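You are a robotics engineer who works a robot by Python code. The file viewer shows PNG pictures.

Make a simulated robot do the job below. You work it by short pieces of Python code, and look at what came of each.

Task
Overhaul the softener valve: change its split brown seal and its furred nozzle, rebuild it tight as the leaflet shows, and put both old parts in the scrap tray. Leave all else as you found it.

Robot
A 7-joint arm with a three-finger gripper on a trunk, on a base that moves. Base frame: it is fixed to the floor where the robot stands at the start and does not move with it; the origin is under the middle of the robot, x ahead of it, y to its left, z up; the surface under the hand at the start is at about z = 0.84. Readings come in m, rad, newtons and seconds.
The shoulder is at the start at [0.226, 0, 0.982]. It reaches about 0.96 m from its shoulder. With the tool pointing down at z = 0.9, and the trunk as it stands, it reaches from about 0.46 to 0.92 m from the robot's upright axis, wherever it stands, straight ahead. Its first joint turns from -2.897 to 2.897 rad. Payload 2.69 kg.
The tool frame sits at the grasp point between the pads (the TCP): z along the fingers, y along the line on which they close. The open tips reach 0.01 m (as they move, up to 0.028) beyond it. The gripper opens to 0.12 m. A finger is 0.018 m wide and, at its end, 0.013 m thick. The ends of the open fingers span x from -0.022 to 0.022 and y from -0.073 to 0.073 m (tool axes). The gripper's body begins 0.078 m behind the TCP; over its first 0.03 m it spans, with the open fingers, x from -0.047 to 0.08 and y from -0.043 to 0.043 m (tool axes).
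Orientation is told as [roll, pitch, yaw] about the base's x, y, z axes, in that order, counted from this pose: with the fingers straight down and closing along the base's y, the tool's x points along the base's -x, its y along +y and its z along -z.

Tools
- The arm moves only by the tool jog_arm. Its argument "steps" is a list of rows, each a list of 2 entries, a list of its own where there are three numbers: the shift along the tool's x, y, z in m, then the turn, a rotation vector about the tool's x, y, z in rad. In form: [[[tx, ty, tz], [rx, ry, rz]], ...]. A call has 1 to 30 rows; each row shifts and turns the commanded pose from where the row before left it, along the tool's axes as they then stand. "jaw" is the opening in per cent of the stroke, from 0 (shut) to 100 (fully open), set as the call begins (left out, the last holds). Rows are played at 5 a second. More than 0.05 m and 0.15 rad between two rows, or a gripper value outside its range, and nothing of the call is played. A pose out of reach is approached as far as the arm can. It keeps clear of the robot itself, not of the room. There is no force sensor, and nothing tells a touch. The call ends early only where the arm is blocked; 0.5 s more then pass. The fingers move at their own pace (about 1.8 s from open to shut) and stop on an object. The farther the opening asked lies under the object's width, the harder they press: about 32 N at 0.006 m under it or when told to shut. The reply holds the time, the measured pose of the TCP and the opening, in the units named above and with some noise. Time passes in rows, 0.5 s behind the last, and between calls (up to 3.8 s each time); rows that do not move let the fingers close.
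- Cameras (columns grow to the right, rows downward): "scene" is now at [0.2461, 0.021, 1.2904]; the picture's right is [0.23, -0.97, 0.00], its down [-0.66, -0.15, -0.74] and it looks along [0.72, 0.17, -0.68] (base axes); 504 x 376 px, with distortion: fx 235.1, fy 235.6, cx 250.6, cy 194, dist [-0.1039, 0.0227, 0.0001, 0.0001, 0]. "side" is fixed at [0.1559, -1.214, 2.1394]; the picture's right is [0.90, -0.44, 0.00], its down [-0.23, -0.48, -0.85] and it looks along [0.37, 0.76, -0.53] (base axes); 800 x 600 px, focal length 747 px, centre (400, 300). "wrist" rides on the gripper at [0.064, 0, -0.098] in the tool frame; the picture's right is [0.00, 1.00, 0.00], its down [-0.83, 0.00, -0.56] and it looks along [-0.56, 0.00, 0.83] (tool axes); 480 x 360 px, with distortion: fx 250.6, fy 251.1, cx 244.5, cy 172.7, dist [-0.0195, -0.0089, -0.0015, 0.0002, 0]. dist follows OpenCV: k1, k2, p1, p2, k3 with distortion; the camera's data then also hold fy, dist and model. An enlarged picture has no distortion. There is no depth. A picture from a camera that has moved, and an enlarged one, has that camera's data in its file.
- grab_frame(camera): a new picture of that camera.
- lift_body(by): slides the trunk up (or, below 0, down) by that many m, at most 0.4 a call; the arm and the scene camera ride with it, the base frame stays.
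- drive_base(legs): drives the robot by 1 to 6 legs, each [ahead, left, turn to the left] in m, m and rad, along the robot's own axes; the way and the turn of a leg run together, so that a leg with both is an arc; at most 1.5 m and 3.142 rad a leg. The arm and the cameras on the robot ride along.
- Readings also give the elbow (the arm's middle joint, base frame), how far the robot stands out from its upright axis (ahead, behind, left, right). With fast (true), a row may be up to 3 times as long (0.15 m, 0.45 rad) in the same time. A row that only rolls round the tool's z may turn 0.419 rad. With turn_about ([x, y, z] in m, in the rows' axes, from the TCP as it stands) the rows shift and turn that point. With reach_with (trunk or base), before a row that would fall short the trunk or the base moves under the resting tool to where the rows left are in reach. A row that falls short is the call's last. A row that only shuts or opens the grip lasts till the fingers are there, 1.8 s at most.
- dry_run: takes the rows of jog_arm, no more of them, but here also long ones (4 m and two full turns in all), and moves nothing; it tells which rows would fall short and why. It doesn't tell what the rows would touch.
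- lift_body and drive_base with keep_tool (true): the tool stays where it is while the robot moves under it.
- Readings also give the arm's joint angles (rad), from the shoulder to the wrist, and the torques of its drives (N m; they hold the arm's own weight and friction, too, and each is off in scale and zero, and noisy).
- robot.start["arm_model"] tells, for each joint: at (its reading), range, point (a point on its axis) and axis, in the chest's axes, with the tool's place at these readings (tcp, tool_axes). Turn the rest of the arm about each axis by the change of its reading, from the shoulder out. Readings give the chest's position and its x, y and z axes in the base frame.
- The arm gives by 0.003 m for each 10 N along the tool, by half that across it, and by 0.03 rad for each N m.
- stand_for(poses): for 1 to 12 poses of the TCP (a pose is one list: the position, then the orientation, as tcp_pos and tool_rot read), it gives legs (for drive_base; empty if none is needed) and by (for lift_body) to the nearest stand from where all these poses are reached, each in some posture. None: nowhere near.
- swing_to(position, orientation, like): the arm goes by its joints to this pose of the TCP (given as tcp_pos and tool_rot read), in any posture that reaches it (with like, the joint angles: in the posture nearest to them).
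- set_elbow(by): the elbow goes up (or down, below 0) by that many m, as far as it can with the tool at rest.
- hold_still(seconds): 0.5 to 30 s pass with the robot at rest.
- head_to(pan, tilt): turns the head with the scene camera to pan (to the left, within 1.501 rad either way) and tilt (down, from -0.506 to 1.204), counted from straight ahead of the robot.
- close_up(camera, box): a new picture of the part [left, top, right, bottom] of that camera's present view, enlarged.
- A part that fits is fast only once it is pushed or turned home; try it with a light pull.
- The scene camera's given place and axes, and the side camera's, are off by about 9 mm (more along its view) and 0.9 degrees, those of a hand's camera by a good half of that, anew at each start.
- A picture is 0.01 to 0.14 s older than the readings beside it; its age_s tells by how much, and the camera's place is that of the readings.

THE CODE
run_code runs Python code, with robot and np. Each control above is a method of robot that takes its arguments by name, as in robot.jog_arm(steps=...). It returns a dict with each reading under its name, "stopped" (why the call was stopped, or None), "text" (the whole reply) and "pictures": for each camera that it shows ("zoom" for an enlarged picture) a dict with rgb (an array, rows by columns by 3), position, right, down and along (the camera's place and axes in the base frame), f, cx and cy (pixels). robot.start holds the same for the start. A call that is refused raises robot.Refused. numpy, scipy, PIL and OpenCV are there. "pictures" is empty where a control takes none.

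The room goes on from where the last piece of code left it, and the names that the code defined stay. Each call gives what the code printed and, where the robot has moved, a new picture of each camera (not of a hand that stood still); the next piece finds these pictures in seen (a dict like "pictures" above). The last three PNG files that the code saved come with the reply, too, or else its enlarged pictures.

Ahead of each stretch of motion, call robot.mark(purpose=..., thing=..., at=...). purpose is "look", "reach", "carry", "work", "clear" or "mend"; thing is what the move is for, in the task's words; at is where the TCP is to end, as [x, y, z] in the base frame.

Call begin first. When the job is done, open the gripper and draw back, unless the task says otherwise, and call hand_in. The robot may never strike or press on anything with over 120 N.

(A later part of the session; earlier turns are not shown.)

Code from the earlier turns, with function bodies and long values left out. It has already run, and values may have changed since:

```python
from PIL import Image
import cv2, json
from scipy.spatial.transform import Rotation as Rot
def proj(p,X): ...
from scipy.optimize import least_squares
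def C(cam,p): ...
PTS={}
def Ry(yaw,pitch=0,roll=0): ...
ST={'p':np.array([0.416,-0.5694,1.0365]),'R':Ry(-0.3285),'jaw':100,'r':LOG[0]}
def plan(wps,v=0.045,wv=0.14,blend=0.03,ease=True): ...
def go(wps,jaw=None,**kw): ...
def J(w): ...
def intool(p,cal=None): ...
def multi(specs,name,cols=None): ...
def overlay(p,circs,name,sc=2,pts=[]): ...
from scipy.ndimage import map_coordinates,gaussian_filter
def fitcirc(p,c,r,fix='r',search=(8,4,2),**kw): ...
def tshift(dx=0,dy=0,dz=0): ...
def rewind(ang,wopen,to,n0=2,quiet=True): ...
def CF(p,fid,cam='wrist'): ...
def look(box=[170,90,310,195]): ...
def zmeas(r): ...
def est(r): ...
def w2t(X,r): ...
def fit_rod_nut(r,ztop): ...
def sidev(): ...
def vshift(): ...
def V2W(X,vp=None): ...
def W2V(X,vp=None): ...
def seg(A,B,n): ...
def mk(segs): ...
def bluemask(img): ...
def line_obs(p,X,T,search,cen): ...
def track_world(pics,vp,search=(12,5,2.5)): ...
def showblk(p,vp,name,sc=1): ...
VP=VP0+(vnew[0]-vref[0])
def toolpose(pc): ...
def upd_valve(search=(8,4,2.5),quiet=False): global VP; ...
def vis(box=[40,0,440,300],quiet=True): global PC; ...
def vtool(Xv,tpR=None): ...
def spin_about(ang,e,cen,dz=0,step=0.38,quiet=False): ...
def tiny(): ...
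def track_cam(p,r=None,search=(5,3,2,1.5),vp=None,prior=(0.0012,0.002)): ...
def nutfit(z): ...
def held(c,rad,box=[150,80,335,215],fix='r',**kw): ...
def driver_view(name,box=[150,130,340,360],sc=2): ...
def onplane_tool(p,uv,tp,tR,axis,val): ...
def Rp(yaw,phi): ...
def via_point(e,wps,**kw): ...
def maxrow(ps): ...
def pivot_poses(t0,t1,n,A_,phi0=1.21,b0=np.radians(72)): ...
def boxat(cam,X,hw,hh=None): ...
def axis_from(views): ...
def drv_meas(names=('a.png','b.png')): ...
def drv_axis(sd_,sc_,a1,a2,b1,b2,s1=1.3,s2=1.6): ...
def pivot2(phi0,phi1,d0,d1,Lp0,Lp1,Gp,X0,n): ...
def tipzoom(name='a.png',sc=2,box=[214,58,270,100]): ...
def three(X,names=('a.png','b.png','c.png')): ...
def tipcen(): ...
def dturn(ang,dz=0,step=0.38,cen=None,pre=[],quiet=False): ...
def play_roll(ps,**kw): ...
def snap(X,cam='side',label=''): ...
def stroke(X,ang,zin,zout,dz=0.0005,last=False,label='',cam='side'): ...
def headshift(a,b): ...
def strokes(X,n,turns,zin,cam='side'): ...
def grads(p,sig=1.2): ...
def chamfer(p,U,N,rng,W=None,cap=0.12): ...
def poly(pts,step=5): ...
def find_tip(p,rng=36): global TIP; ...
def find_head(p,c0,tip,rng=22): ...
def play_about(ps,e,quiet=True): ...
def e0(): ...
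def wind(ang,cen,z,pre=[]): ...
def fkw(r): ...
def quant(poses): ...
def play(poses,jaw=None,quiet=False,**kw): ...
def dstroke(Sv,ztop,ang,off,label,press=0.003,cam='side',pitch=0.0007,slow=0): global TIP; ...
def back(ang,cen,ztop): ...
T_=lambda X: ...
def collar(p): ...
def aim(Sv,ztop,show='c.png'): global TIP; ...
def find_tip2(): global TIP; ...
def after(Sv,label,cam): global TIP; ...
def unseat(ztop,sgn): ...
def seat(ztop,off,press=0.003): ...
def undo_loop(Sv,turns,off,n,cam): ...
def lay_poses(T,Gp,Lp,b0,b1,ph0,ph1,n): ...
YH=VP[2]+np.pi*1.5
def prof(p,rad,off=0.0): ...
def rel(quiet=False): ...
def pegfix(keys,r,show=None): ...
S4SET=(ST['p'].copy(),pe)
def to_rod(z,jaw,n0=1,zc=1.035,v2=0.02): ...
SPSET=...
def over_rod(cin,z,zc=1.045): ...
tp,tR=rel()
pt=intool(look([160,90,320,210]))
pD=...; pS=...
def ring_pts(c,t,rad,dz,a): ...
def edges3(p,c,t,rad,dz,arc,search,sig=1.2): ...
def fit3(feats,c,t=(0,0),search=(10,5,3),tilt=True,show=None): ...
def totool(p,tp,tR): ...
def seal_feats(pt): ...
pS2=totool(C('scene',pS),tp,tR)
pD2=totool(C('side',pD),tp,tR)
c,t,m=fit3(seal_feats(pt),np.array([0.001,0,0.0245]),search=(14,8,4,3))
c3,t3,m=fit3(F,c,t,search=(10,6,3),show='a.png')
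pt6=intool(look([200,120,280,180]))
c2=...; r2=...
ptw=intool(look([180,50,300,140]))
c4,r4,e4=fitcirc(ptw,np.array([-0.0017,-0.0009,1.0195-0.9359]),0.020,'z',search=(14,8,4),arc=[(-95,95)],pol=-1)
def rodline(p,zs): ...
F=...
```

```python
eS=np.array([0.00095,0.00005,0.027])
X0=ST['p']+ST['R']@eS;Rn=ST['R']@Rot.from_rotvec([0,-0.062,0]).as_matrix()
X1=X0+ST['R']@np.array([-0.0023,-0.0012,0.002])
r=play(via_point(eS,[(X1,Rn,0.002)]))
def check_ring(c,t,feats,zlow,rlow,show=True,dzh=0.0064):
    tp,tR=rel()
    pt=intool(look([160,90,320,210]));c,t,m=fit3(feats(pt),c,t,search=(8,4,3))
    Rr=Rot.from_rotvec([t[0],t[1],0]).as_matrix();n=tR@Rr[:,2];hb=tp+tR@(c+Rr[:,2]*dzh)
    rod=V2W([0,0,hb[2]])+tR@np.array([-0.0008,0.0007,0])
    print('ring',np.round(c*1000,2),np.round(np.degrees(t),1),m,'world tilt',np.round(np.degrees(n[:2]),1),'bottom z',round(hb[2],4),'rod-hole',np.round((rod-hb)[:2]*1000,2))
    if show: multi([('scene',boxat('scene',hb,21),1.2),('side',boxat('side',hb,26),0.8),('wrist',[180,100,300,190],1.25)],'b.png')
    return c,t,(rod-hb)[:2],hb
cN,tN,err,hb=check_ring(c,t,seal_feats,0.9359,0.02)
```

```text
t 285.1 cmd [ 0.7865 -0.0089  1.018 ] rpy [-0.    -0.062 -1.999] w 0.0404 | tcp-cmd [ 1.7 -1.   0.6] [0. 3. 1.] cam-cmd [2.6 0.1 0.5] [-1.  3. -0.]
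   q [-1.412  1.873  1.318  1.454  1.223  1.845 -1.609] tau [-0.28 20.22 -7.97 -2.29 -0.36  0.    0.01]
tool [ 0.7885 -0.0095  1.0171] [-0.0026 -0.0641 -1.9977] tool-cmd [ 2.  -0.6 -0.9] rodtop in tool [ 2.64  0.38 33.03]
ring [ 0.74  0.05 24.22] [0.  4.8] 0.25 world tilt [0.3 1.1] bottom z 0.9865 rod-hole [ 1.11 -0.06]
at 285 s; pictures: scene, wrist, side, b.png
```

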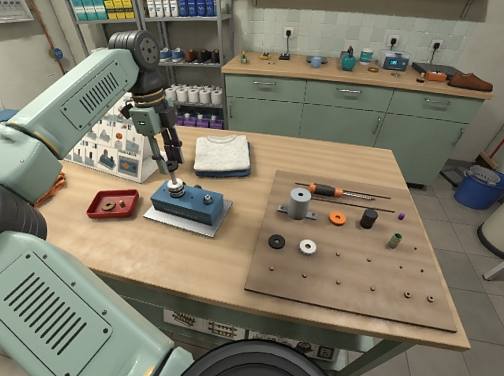

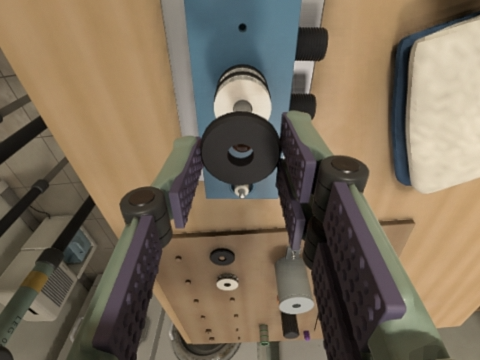

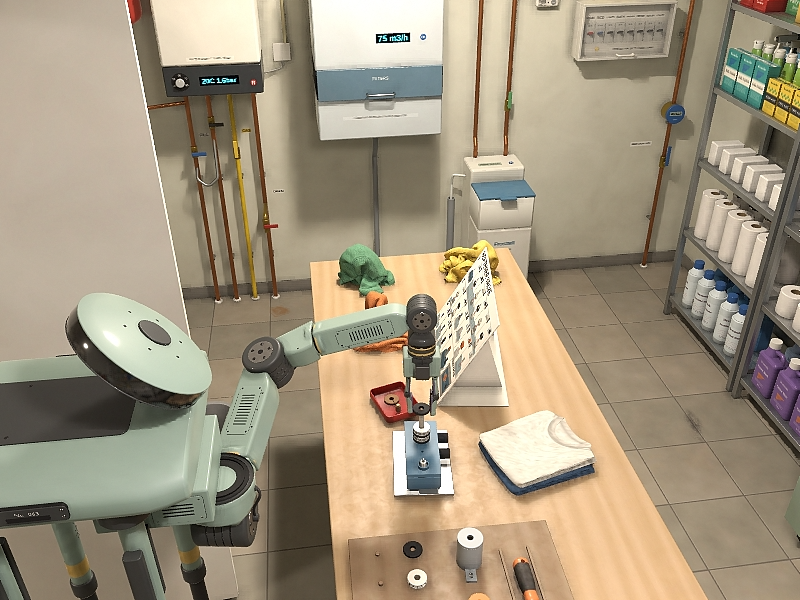

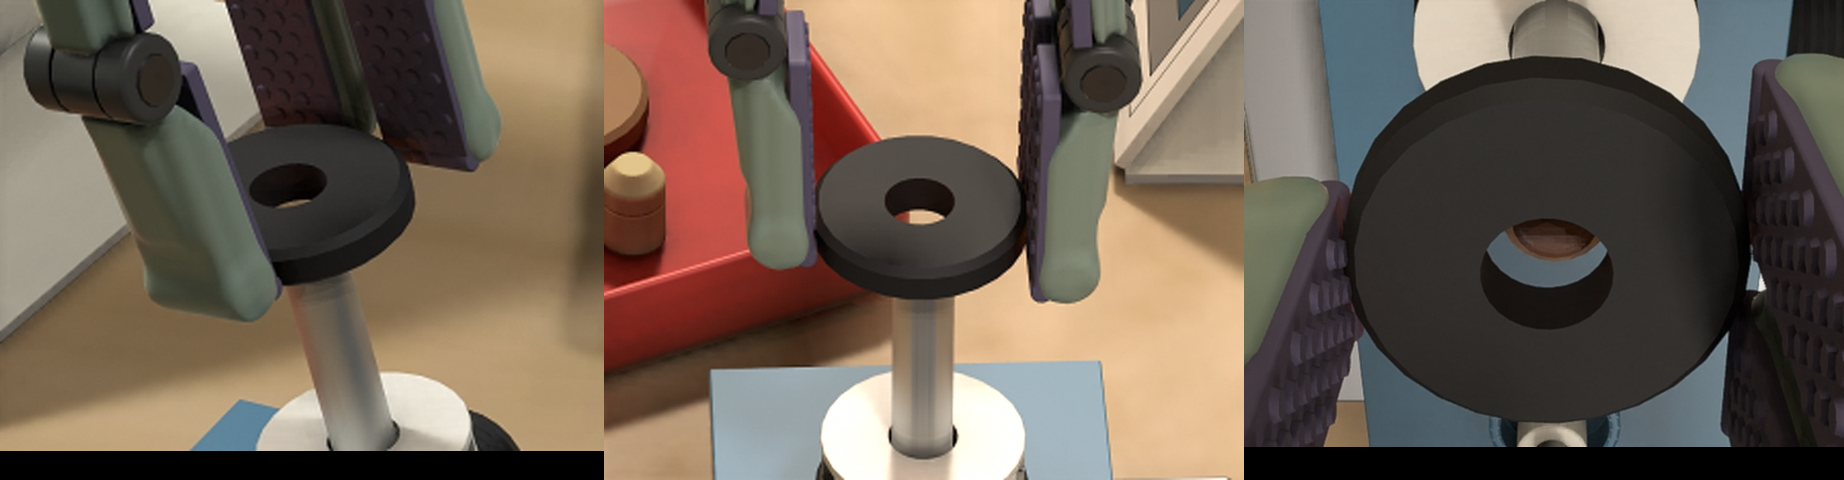

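```python
p=ST['p'].copy();R=ST['R'].copy()
r=go([(p+[0.0008,0,-0.0015],R,0.0015),(p+[0.0008,0,-0.012],R,0.003)],ease=False,blend=0)
cN,tN,err,hb=check_ring(cN,tN,lambda pt:[(pt,0.0211,0,[(120,240)]),(pt,0.0211,0.005,[(-55,-20),(20,55)])],0.9359,0.02);upd_valve()
```

```text
t 286.5 cmd [ 0.7872 -0.0088  1.006 ] rpy [-0.    -0.062 -1.999] w 0.0404 | tcp-cmd [1.1 0.  1.9] [-1.  0.  1.] cam-cmd [3.4 1.2 1.4] [ 1. -1. -2.]
   q [-1.415  1.857  1.33   1.473  1.236  1.827 -1.614] tau [ 0.17 19.7  -8.27 -2.74 -0.29 -0.25 -0.01]
tool [ 0.7896 -0.0091  1.0072] [-0.0003 -0.0621 -1.999 ] tool-cmd [ 2.4 -0.3  1.2] rodtop in tool [ 1.14 -0.52 23.14]
ring [ 0.49  0.03 24.85] [-0.   4.2] 0.23 world tilt [0.2 0.6] bottom z 0.9759 rod-hole [ 0.09 -0.17]
valve [ 0.789  -0.0092 -0.4287] moved [ 0.  -0.  -0.4] 231 0.51
at 286 s; pictures: scene, wrist, side, b.png
```

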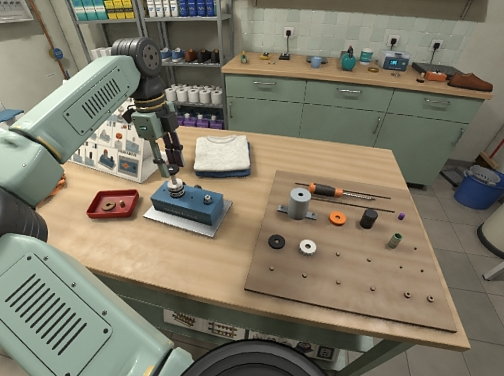

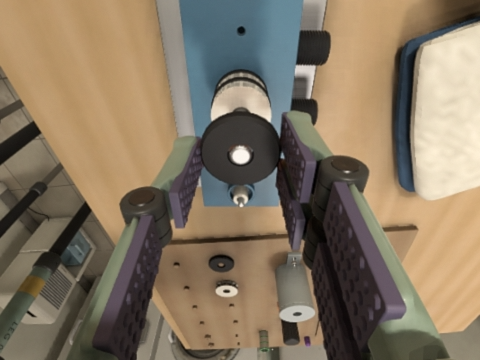

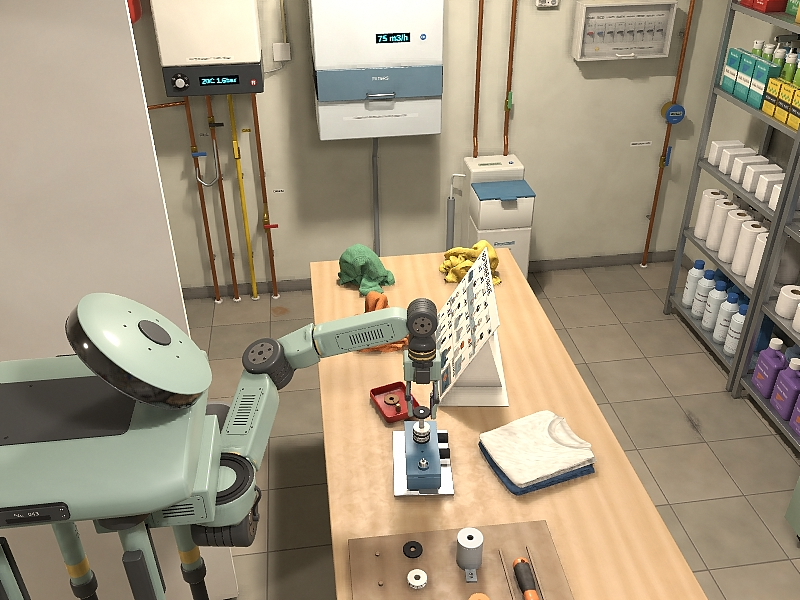

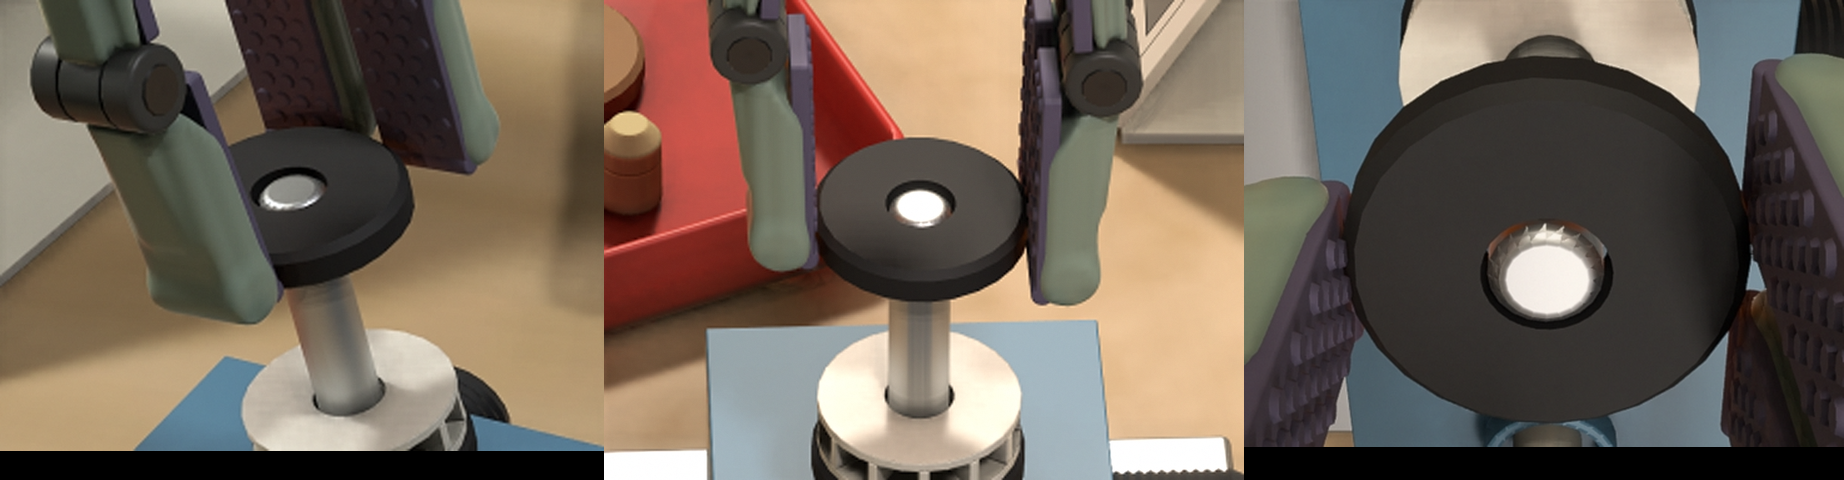

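```python
p=ST['p'].copy();R=ST['R'].copy()
r=go([(np.r_[p[:2],0.972],R,0.01),(np.r_[p[:2],0.966],R,0.004)])
cN,tN,err,hb=check_ring(cN,tN,lambda pt:[(pt,0.0211,0,[(120,150),(210,240)]),(pt,0.0211,0.005,[(-55,55)])],0.9359,0.02);upd_valve()
```

```text
t 287.9 cmd [ 0.7872 -0.0089  0.966 ] rpy [-0.    -0.062 -1.999] w 0.0404 | tcp-cmd [-0.2 -0.   0.4] [ 1.  0. -1.] cam-cmd [1.8 1.2 0.3] [ 1.  2. -2.]
   q [-1.436  1.806  1.372  1.536  1.274  1.77  -1.63 ] tau [-0.02 19.03 -8.53 -2.36 -0.28 -0.16  0.01]
tool [ 0.7886 -0.0097  0.9667] [-0.0026 -0.0636 -1.9989] tool-cmd [ 1.4 -0.8  0.8] rodtop in tool [ -0.38   0.13 -17.26]
ring [ 0.53  0.03 24.79] [0.  4.3] 0.22 world tilt [0.1 0.6] bottom z 0.9356 rod-hole [1.21 0.43]
valve [ 0.7887 -0.0097 -0.4278] moved [-0.3 -0.6  0.9] 191 0.27
at 288 s; pictures: scene, wrist, side, b.png
```

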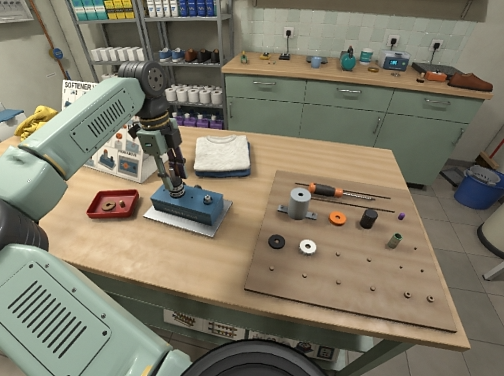

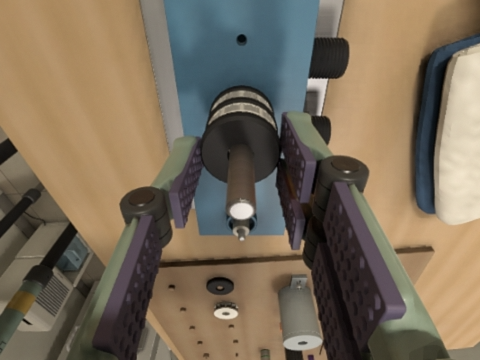

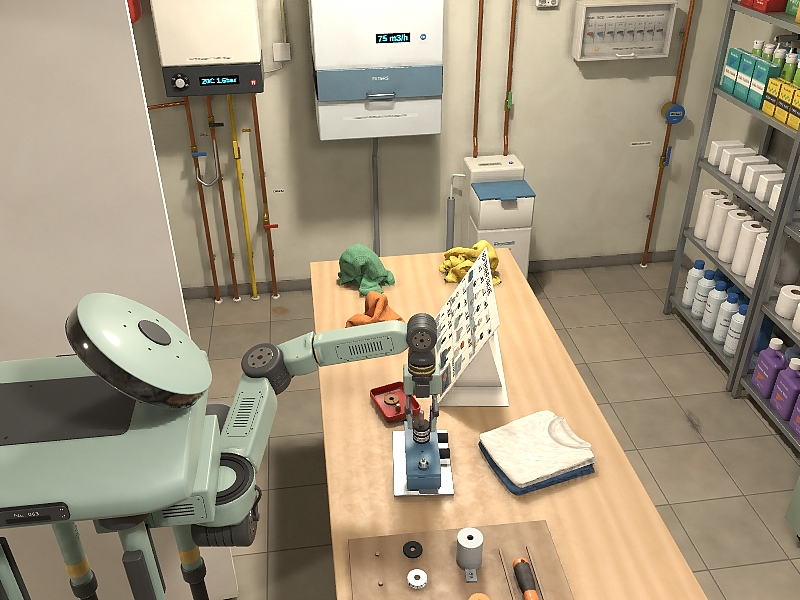

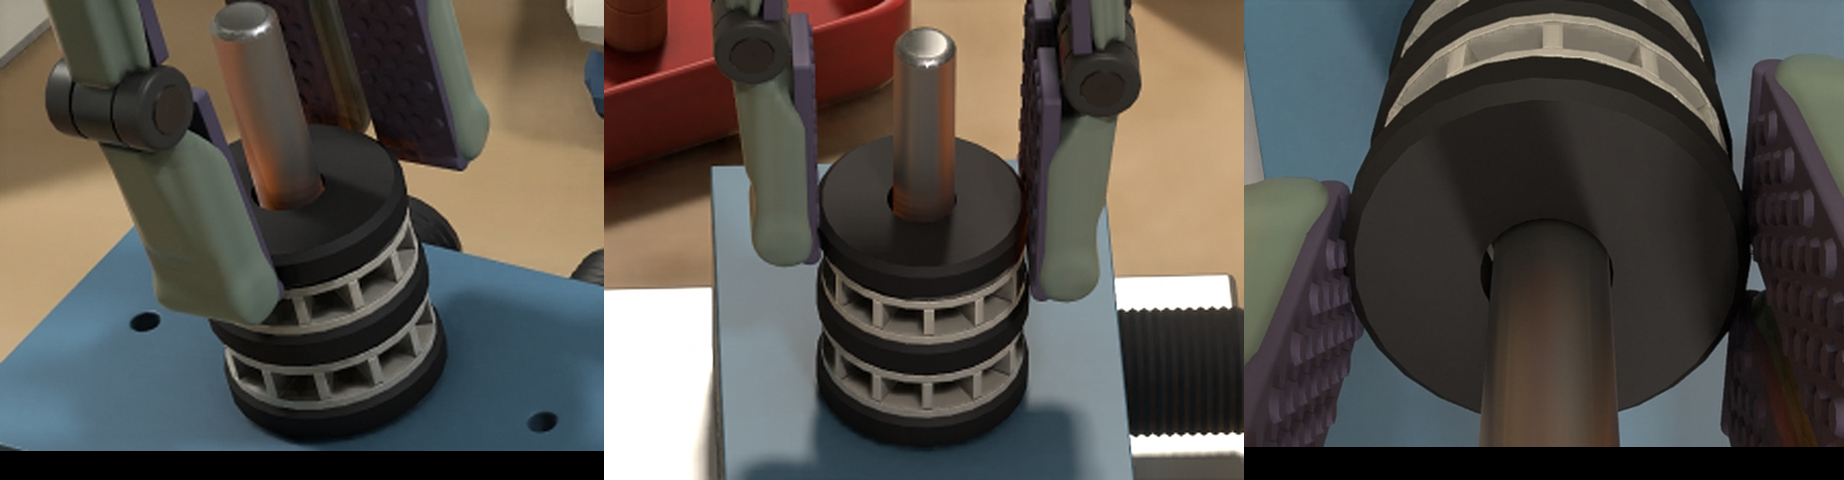

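```python
def from_rod(b,z,jaw,zup=0.03,v2=0.014):
    p=ST['p'].copy();R=ST['R'].copy();d=b-p[:2];d/=np.linalg.norm(d);zc=max(p[2]+zup,1.005)
    return play([(p,R)]+plan([(p+[0,0,0.018],R,0.012),(np.r_[p[:2]+d*0.004,zc],Ry(YH),0.025),(np.r_[p[:2]+d*0.08,zc+0.005],Ry(YH)),(np.r_[b-d*0.01,0.945],Ry(YH)),(np.r_[b,0.905],Ry(YH),0.03),(np.r_[b,z],Ry(YH),v2)],blend=0.02),jaw=J(jaw))
robot.mark(purpose='reach',thing='white spacer',at=[0.610,-0.3335,0.879])
r=from_rod(SPSET[0][:2],0.8780,0.052)
def sp_feats(pt): return [(pt,0.0200,0,[(115,245)]),(pt,0.0200,0.011,[(-50,50)]),(pt,0.00675,0,[(0,360)])]
pt=intool(look([160,90,320,210]));c,t,m=fit3(sp_feats(pt),np.array([-0.0004,0.0005,0.0195]),search=(14,8,4,3),show='a.png');print(c*1000,np.degrees(t),m,est(r)[0])
_=multi([('scene',boxat('scene',PTS['q3']+[0,0,0.008],24),1.2),('side',boxat('side',[VP[0],VP[1],0.94],33),0.9)],'b.png')
```

```text
t 291.7 cmd [ 0.6088 -0.3348  0.878 ] rpy [-0.     0.    -1.999] w 0.0522 | tcp-cmd [0.4 0.7 2.1] [-1. -1.  2.] cam-cmd [ 0.  -0.1  1.7] [-1. -0. -1.]
   q [-1.     1.871  1.471  2.227  1.274  1.464 -2.697] tau [-0.76 13.76 -7.52 -2.86 -0.22 -0.21 -0.03]
[-0.3342 -0.6209 20.6864] [0.2343 0.039 ] 0.23 [ 0.609  -0.3345  0.8799]
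at 292 s; pictures: scene, wrist, side, a.png, b.png
```

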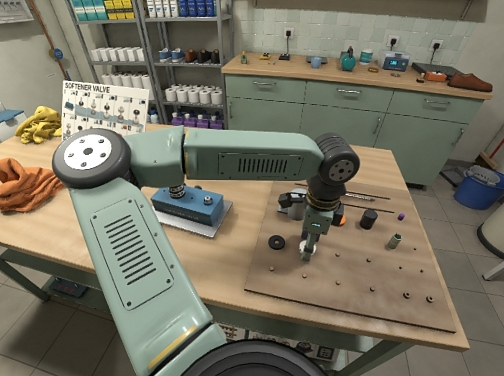

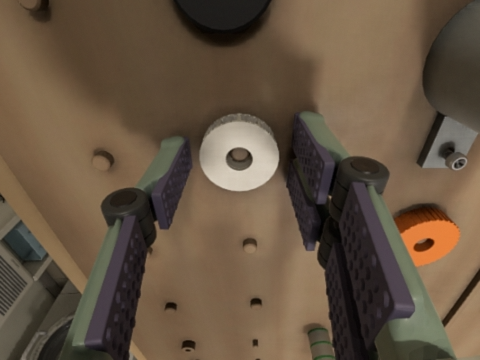

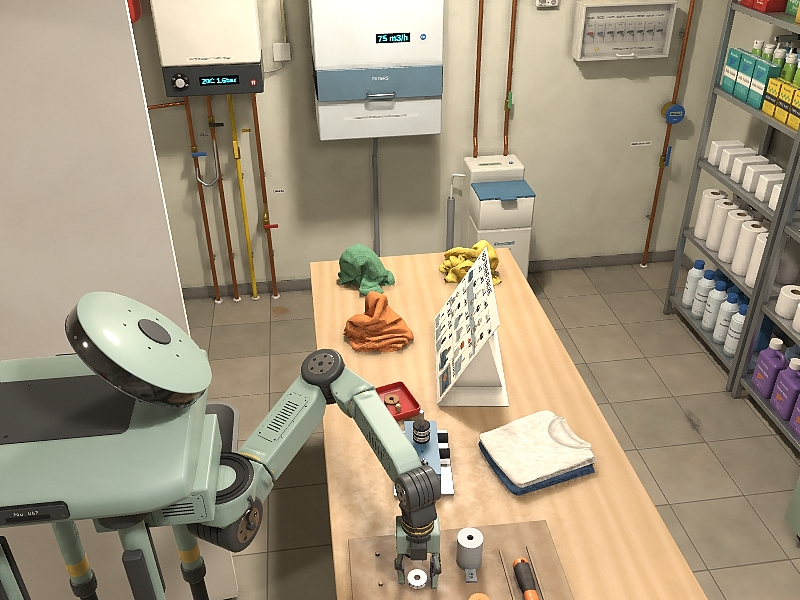

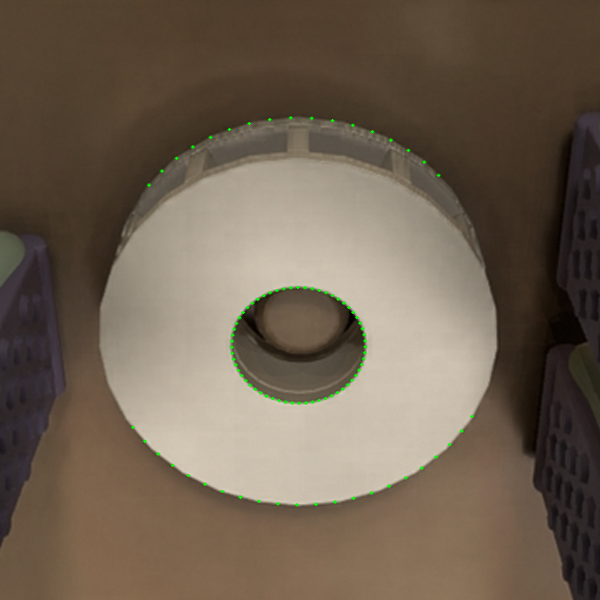

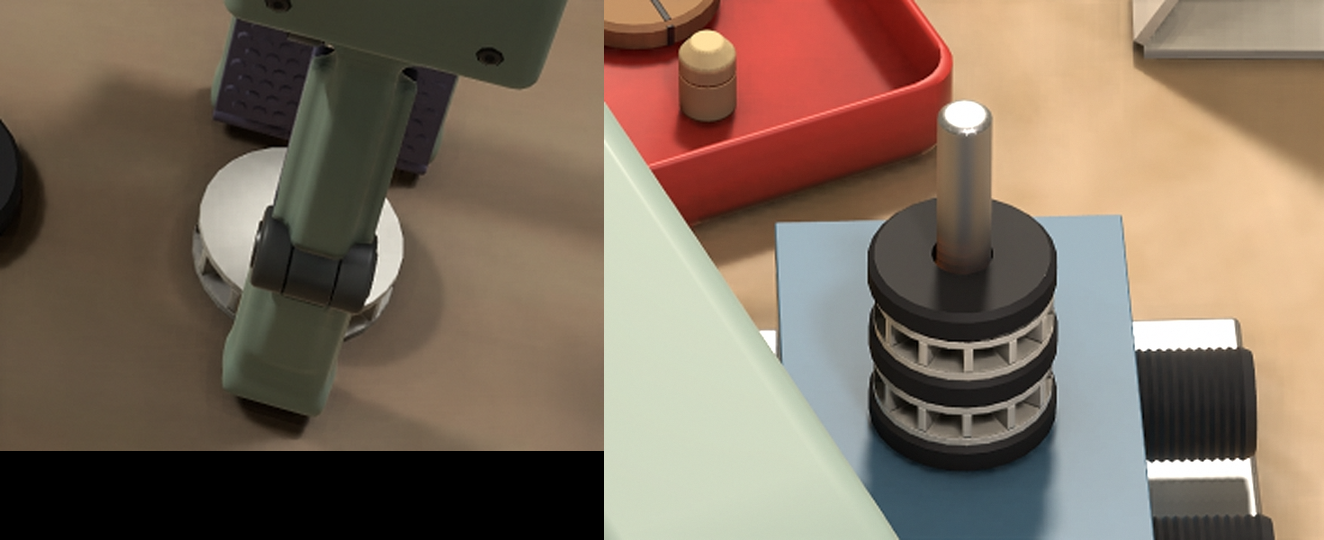

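```python
r=play([(tshift(0,-0.0008,0.0003),ST['R'])]*2,jaw=J(0.036))
pt=intool(look([160,90,320,210]));cP,tP,m=fit3(sp_feats(pt),c,search=(14,8,4,3));print(cP*1000,np.degrees(tP),m)
robot.mark(purpose='carry',thing='white spacer',at=[VP[0],VP[1],0.975])
r=over_rod(cP+[0.0004,0.0005,0],1.0195)
upd_valve()
cP,tP,err,hb=check_ring(cP,tP,sp_feats,0,0,dzh=0.011)
```

```text
t 292.6 cmd [ 0.608  -0.3344  0.8777] rpy [-0.     0.    -1.999] w 0.0393 | tcp-cmd [1.  0.5 2.2] [-2. -2.  2.] cam-cmd [1.5 0.3 3. ] [-2. -1.  0.]
   q [-1.002  1.873  1.471  2.231  1.272  1.463 -2.698] tau [-0.11 14.25 -7.97 -2.88 -0.26 -0.1  -0.07]
[-0.0874  0.4886 20.3322] [-0.004   0.0308] 0.24
t 296.4 cmd [ 0.7863 -0.0098  1.0195] rpy [-0.     0.    -1.999] w 0.0393 | tcp-cmd [0.3 0.3 0.6] [-1. -1.  2.] cam-cmd [ 1.6  1.4 -0.4] [-2. -1.  1.]
   q [-1.417  1.873  1.306  1.503  1.276  1.843 -1.637] tau [-0.62 19.11 -8.59 -2.42 -0.24 -0.21 -0.1 ]
valve [ 0.7889 -0.0095 -0.4283] moved [ 0.2  0.3 -0.6] 217 0.53
tool [ 0.7879 -0.0103  1.0198] [ 0.0018 -0.0035 -1.9962] tool-cmd [ 1.6 -0.4  0.3] rodtop in tool [ 1.28  0.51 35.83]
ring [ 0.05  0.5  20.1 ] [0.  0.3] 0.24 world tilt [0.1 0.1] bottom z 0.9887 rod-hole [0.81 0.02]
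at 296 s; pictures: scene, wrist, side, b.png
```

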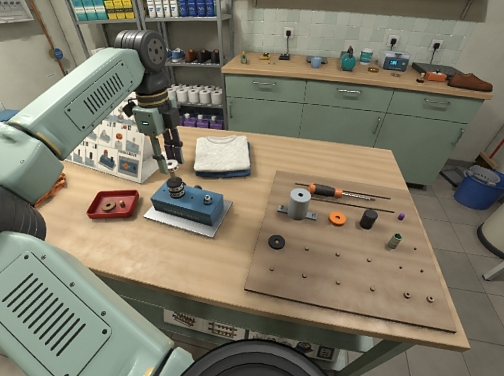

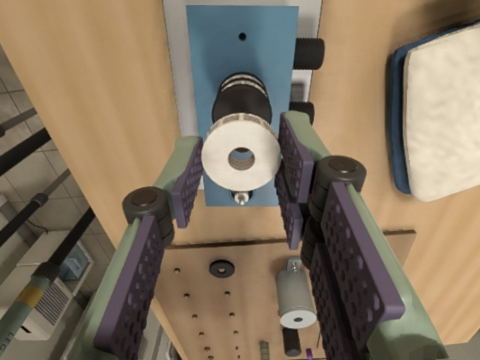

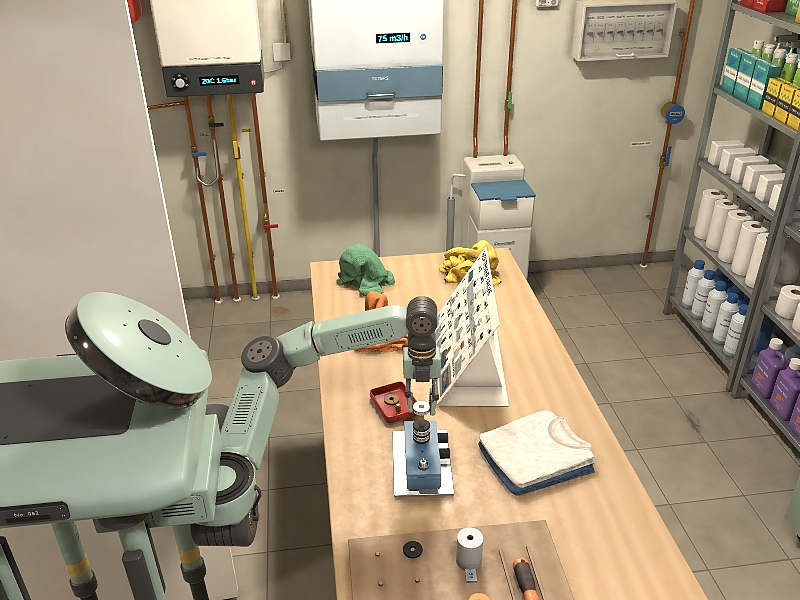

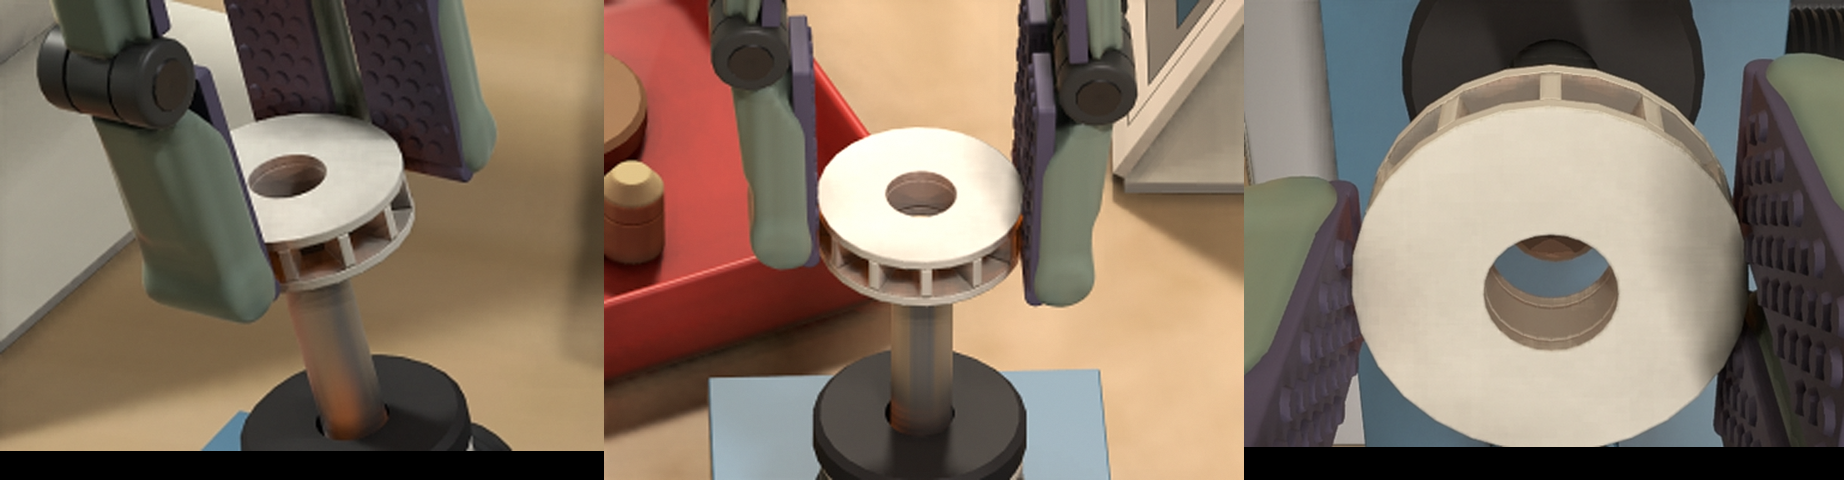

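```python
p=ST['p'].copy();R=ST['R'].copy();d=np.r_[err*0.8,0]
r=go([(p+d+[0,0,-0.003],R,0.003),(p+d+[0,0,-0.011],R,0.003),(np.r_[(p+d)[:2],0.981],R,0.009),(np.r_[(p+d)[:2],0.9745],R,0.004)],ease=False,blend=0)
cP,tP,err,hb=check_ring(cP,tP,lambda pt:[(pt,0.0200,0,[(115,155),(205,245)]),(pt,0.0200,0.011,[(-50,50)])],0,0,dzh=0.011);upd_valve()
```

```text
t 298.5 cmd [ 0.7869 -0.0098  0.9745] rpy [-0.     0.    -1.999] w 0.0393 | tcp-cmd [1.5 0.1 0.9] [-4. -2.  2.] cam-cmd [1.8 1.1 1.4] [-2. -0. -1.]
   q [-1.435  1.817  1.354  1.566  1.319  1.78  -1.655] tau [ 0.41 19.19 -7.99 -1.57 -0.27 -0.27 -0.06]
tool [ 0.7891 -0.0099  0.975 ] [ 0.0015 -0.0029 -1.998 ] tool-cmd [ 2.3 -0.2  0.5] rodtop in tool [ 0.31 -0.44 -9.01]
ring [-0.01  0.57 20.17] [0.6 0.5] 0.25 world tilt [-0.3  0.5] bottom z 0.9438 rod-hole [-0.43 -0.3 ]
valve [ 0.7887 -0.0098 -0.4282] moved [-0.1 -0.3  0.2] 189 0.27
at 299 s; pictures: scene, wrist, side, b.png
```

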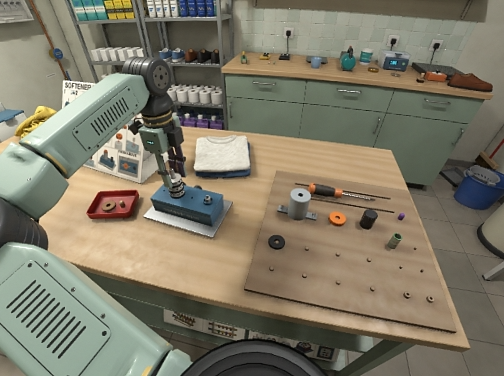

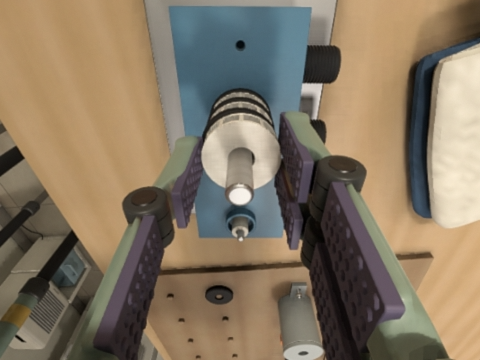

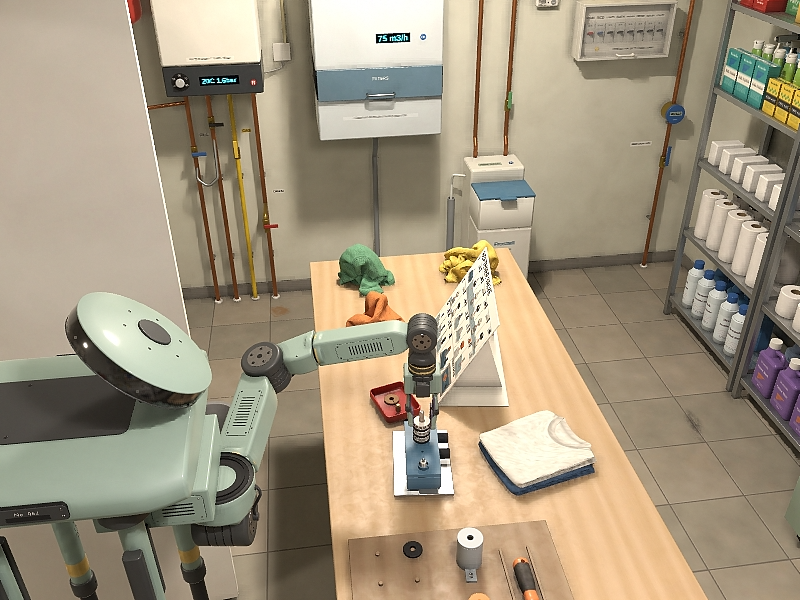

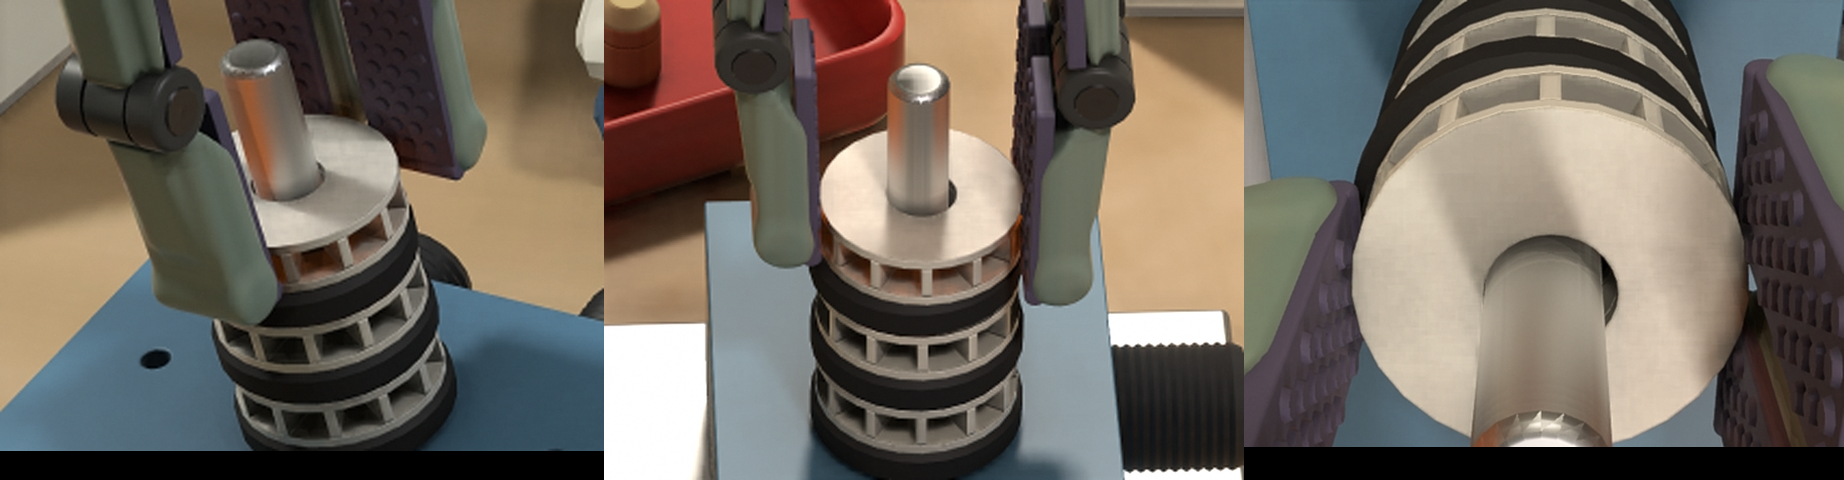

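```python
robot.mark(purpose='reach',thing='top black seal',at=[0.6355,-0.263,0.878])
r=from_rod(S4SET[0][:2],0.8765,0.052)
pt=intool(look([160,90,320,210]));c,t,m=fit3(seal_feats(pt),np.array([-0.0004,0.0005,0.0245]),search=(14,8,4,3),show='a.png');print(c*1000,np.degrees(t),m,est(r)[0])
_=multi([('scene',boxat('scene',PTS['q4']+[0,0,0.008],24),1.2),('side',boxat('side',PTS['q4'],26),0.9)],'b.png')
```

```text
t 302.1 cmd [ 0.6349 -0.2634  0.8765] rpy [-0.     0.    -1.999] w 0.0524 | tcp-cmd [1.5 1.3 1.3] [-1. -1.  2.] cam-cmd [2.  1.5 2.6] [-1. -0. -1.]
   q [-1.21   1.852  1.457  2.236  1.281  1.485 -2.499] tau [-0.9  13.93 -7.76 -2.38 -0.21 -0.12 -0.02]
[-0.96    0.0949 24.5027] [0.06   0.5388] 0.25 [ 0.6366 -0.262   0.8785]
at 302 s; pictures: scene, wrist, side, a.png, b.png
```

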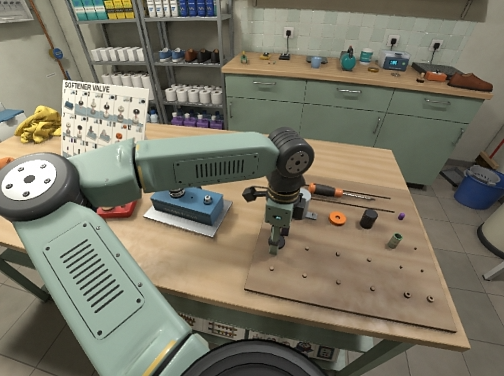

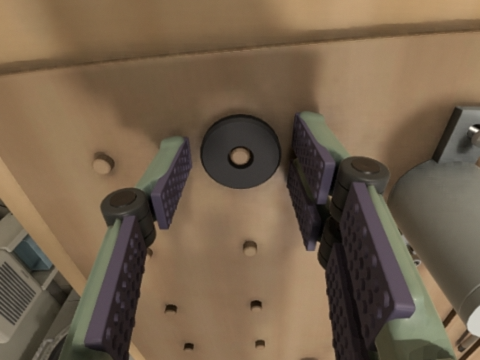

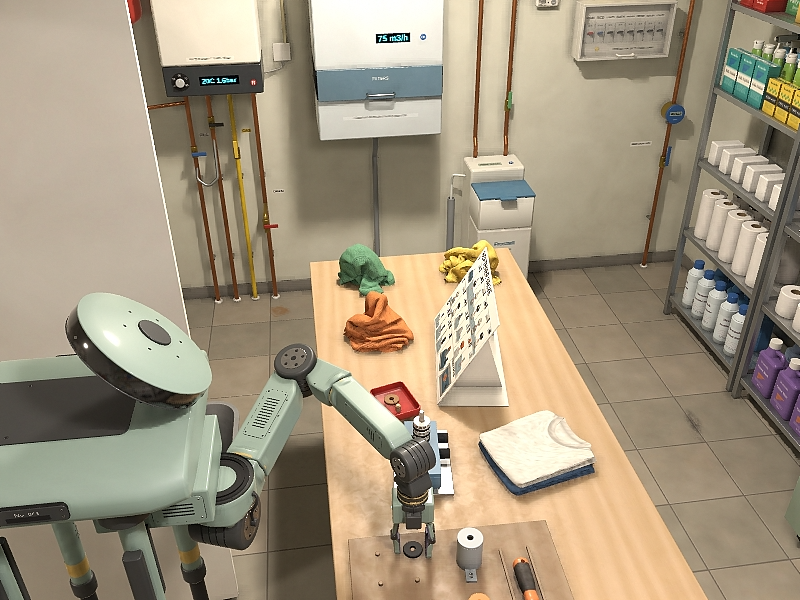

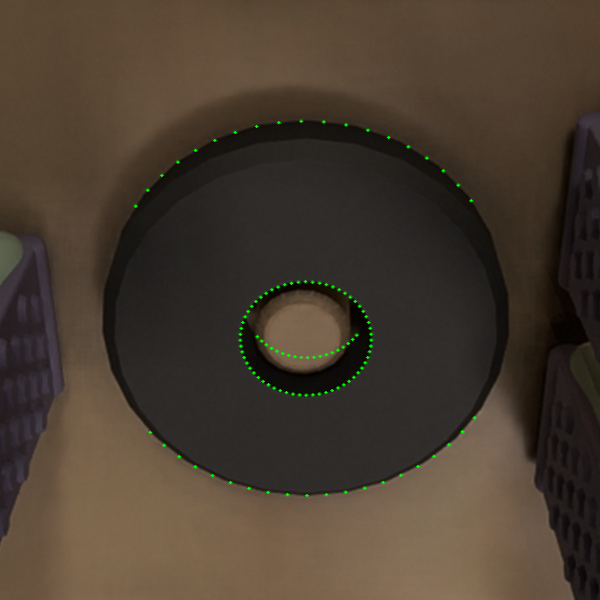

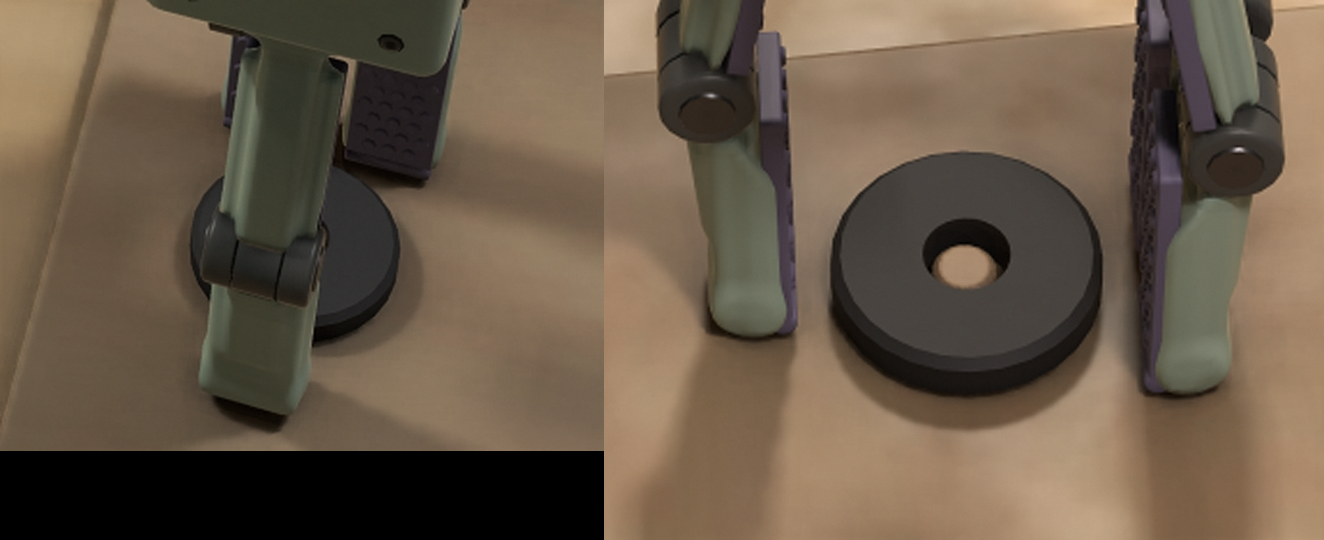

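```python
r=play([(tshift(-0.0008,-0.0002,0.0011),ST['R'])]*3,jaw=J(0.0375))
pt=intool(look([160,90,320,210]));cQ,tQ,m=fit3(seal_feats(pt)[:3],c,search=(14,8,4,3));print(cQ*1000,np.degrees(tQ),m)
robot.mark(purpose='carry',thing='top black seal',at=[VP[0],VP[1],0.985])
r=over_rod(cQ,1.0185)
upd_valve()
pt=intool(look([160,90,320,210]));cQ,tQ,m=fit3(seal_feats(pt),cQ,search=(20,14,8,4,3))
cQ,tQ,err,hb=check_ring(cQ,tQ,seal_feats,0,0)
```

```text
t 303.2 cmd [ 0.6344 -0.264   0.8754] rpy [-0.     0.    -1.999] w 0.0412 | tcp-cmd [1.3 0.1 2.3] [-1. -1.  2.] cam-cmd [1.9 1.5 2.4] [-1.  0. -1.]
   q [-1.206  1.854  1.459  2.236  1.281  1.484 -2.503] tau [-0.28 13.18 -6.95 -2.49 -0.21 -0.23  0.02]
[ 0.1411  0.4377 23.6141] [-0.2093  0.7208] 0.24
t 306.6 cmd [ 0.787  -0.01    1.0185] rpy [-0.     0.    -1.999] w 0.0412 | tcp-cmd [ 2.3 -1.   1. ] [ 0. -1.  2.] cam-cmd [ 2.3 -0.1  1. ] [ 1. -0. -1.]
   q [-1.414  1.876  1.314  1.499  1.274  1.838 -1.635] tau [-1.01 19.49 -8.32 -2.39 -0.31 -0.23 -0.07]
valve [ 0.7889 -0.0095 -0.4282] moved [ 0.1  0.3 -0.1] 213 0.49
tool [ 0.7891 -0.0102  1.0189] [-0.0001  0.0006 -1.9981] tool-cmd [ 2.2 -0.1  0.4] rodtop in tool [ 0.5  -0.55 34.89]
ring [ 0.04  0.44 23.81] [-0.1  0.3] 0.26 world tilt [0.2 0.3] bottom z 0.9887 rod-hole [-0.43 -0.22]
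at 307 s; pictures: scene, wrist, side, b.png
```

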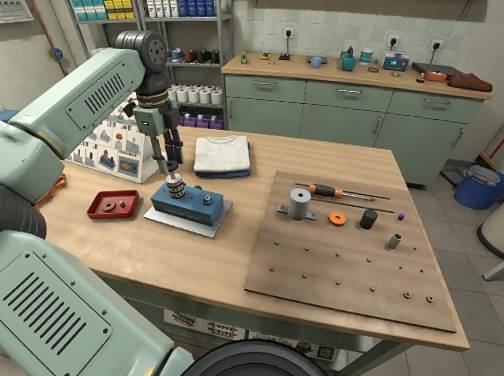

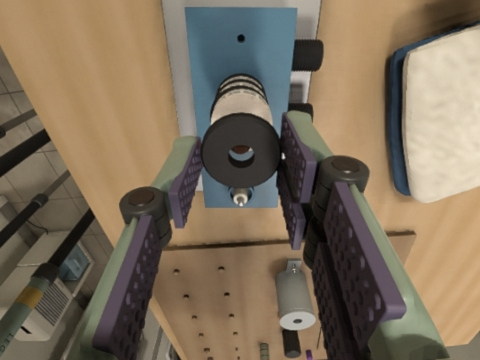

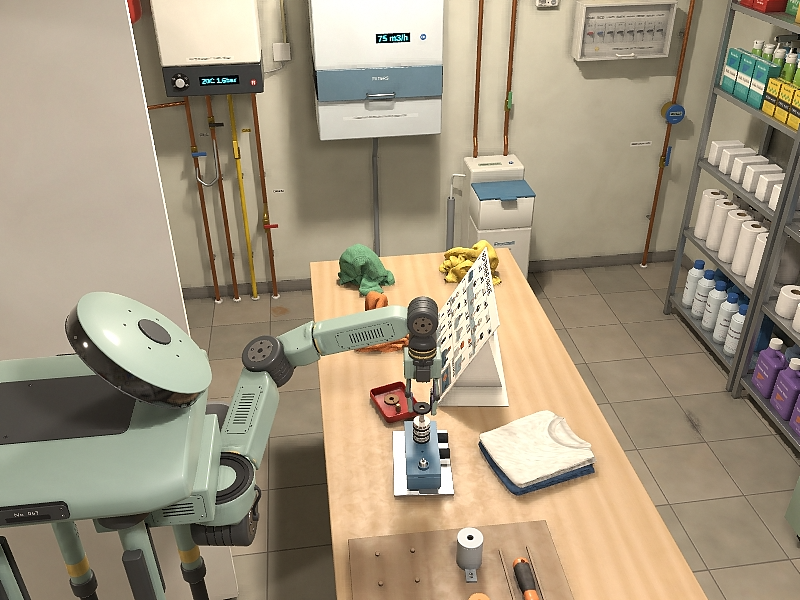

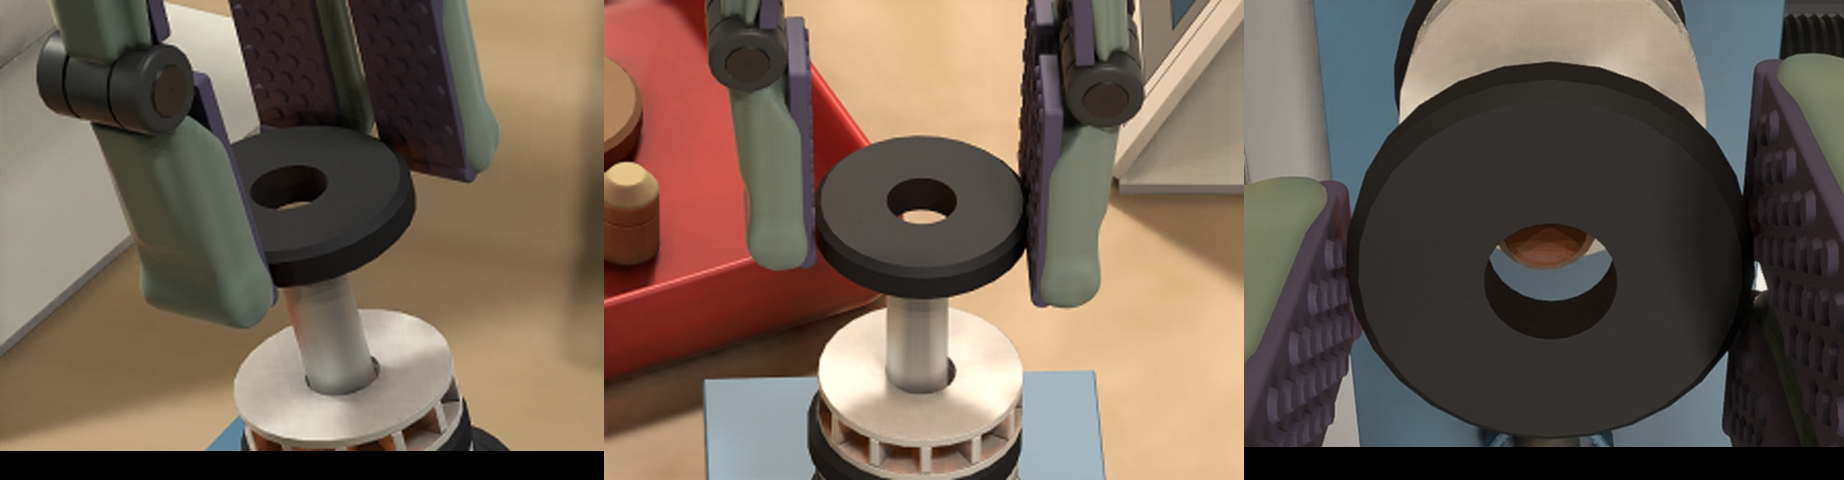

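```python
p=ST['p'].copy();R=ST['R'].copy();d=np.r_[err*1.2,0]
r=go([(p+d+[0,0,-0.003],R,0.003),(p+d+[0,0,-0.011],R,0.003),(np.r_[(p+d)[:2],0.99],R,0.009),(np.r_[(p+d)[:2],0.9842],R,0.004)],ease=False,blend=0)
cQ,tQ,err,hb=check_ring(cQ,tQ,lambda pt:[(pt,0.0211,0,[(120,155),(205,240)]),(pt,0.0211,0.005,[(-55,55)])],0,0);upd_valve()
pH=C('side',robot.close_up(camera='side',box=boxat('side',[0.73,-0.339,0.88],46))['pictures']['zoom']);pH2=C('scene',robot.close_up(camera='scene',box=boxat('scene',[0.73,-0.339,0.88],30))['pictures']['zoom'])
Image.fromarray(np.hstack([pH['rgb'],cv2.resize(pH2['rgb'],(804,600))])).save('a.png')
```

```text
t 308.5 cmd [ 0.7865 -0.0103  0.9842] rpy [-0.     0.    -1.999] w 0.0412 | tcp-cmd [1.3 0.5 0.6] [ 0. -1.  2.] cam-cmd [1.7 1.2 1.2] [ 1.  0. -1.]
   q [-1.433  1.833  1.347  1.559  1.306  1.789 -1.655] tau [-0.27 19.51 -8.56 -2.22 -0.34 -0.08  0.  ]
tool [ 0.7884 -0.0111  0.9852] [-0.0002 -0.0005 -1.9982] tool-cmd [ 1.8 -0.8  1. ] rodtop in tool [ 1.68 -0.21  1.21]
ring [-0.14  0.46 24.36] [ 0.1 -0.1] 0.23 world tilt [-0.2 -0.1] bottom z 0.9545 rod-hole [0.48 0.94]
valve [ 0.7887 -0.0097 -0.4276] moved [-0.1 -0.2  0.7] 182 0.29
at 309 s; pictures: scene, wrist, side, b.png, a.png
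```

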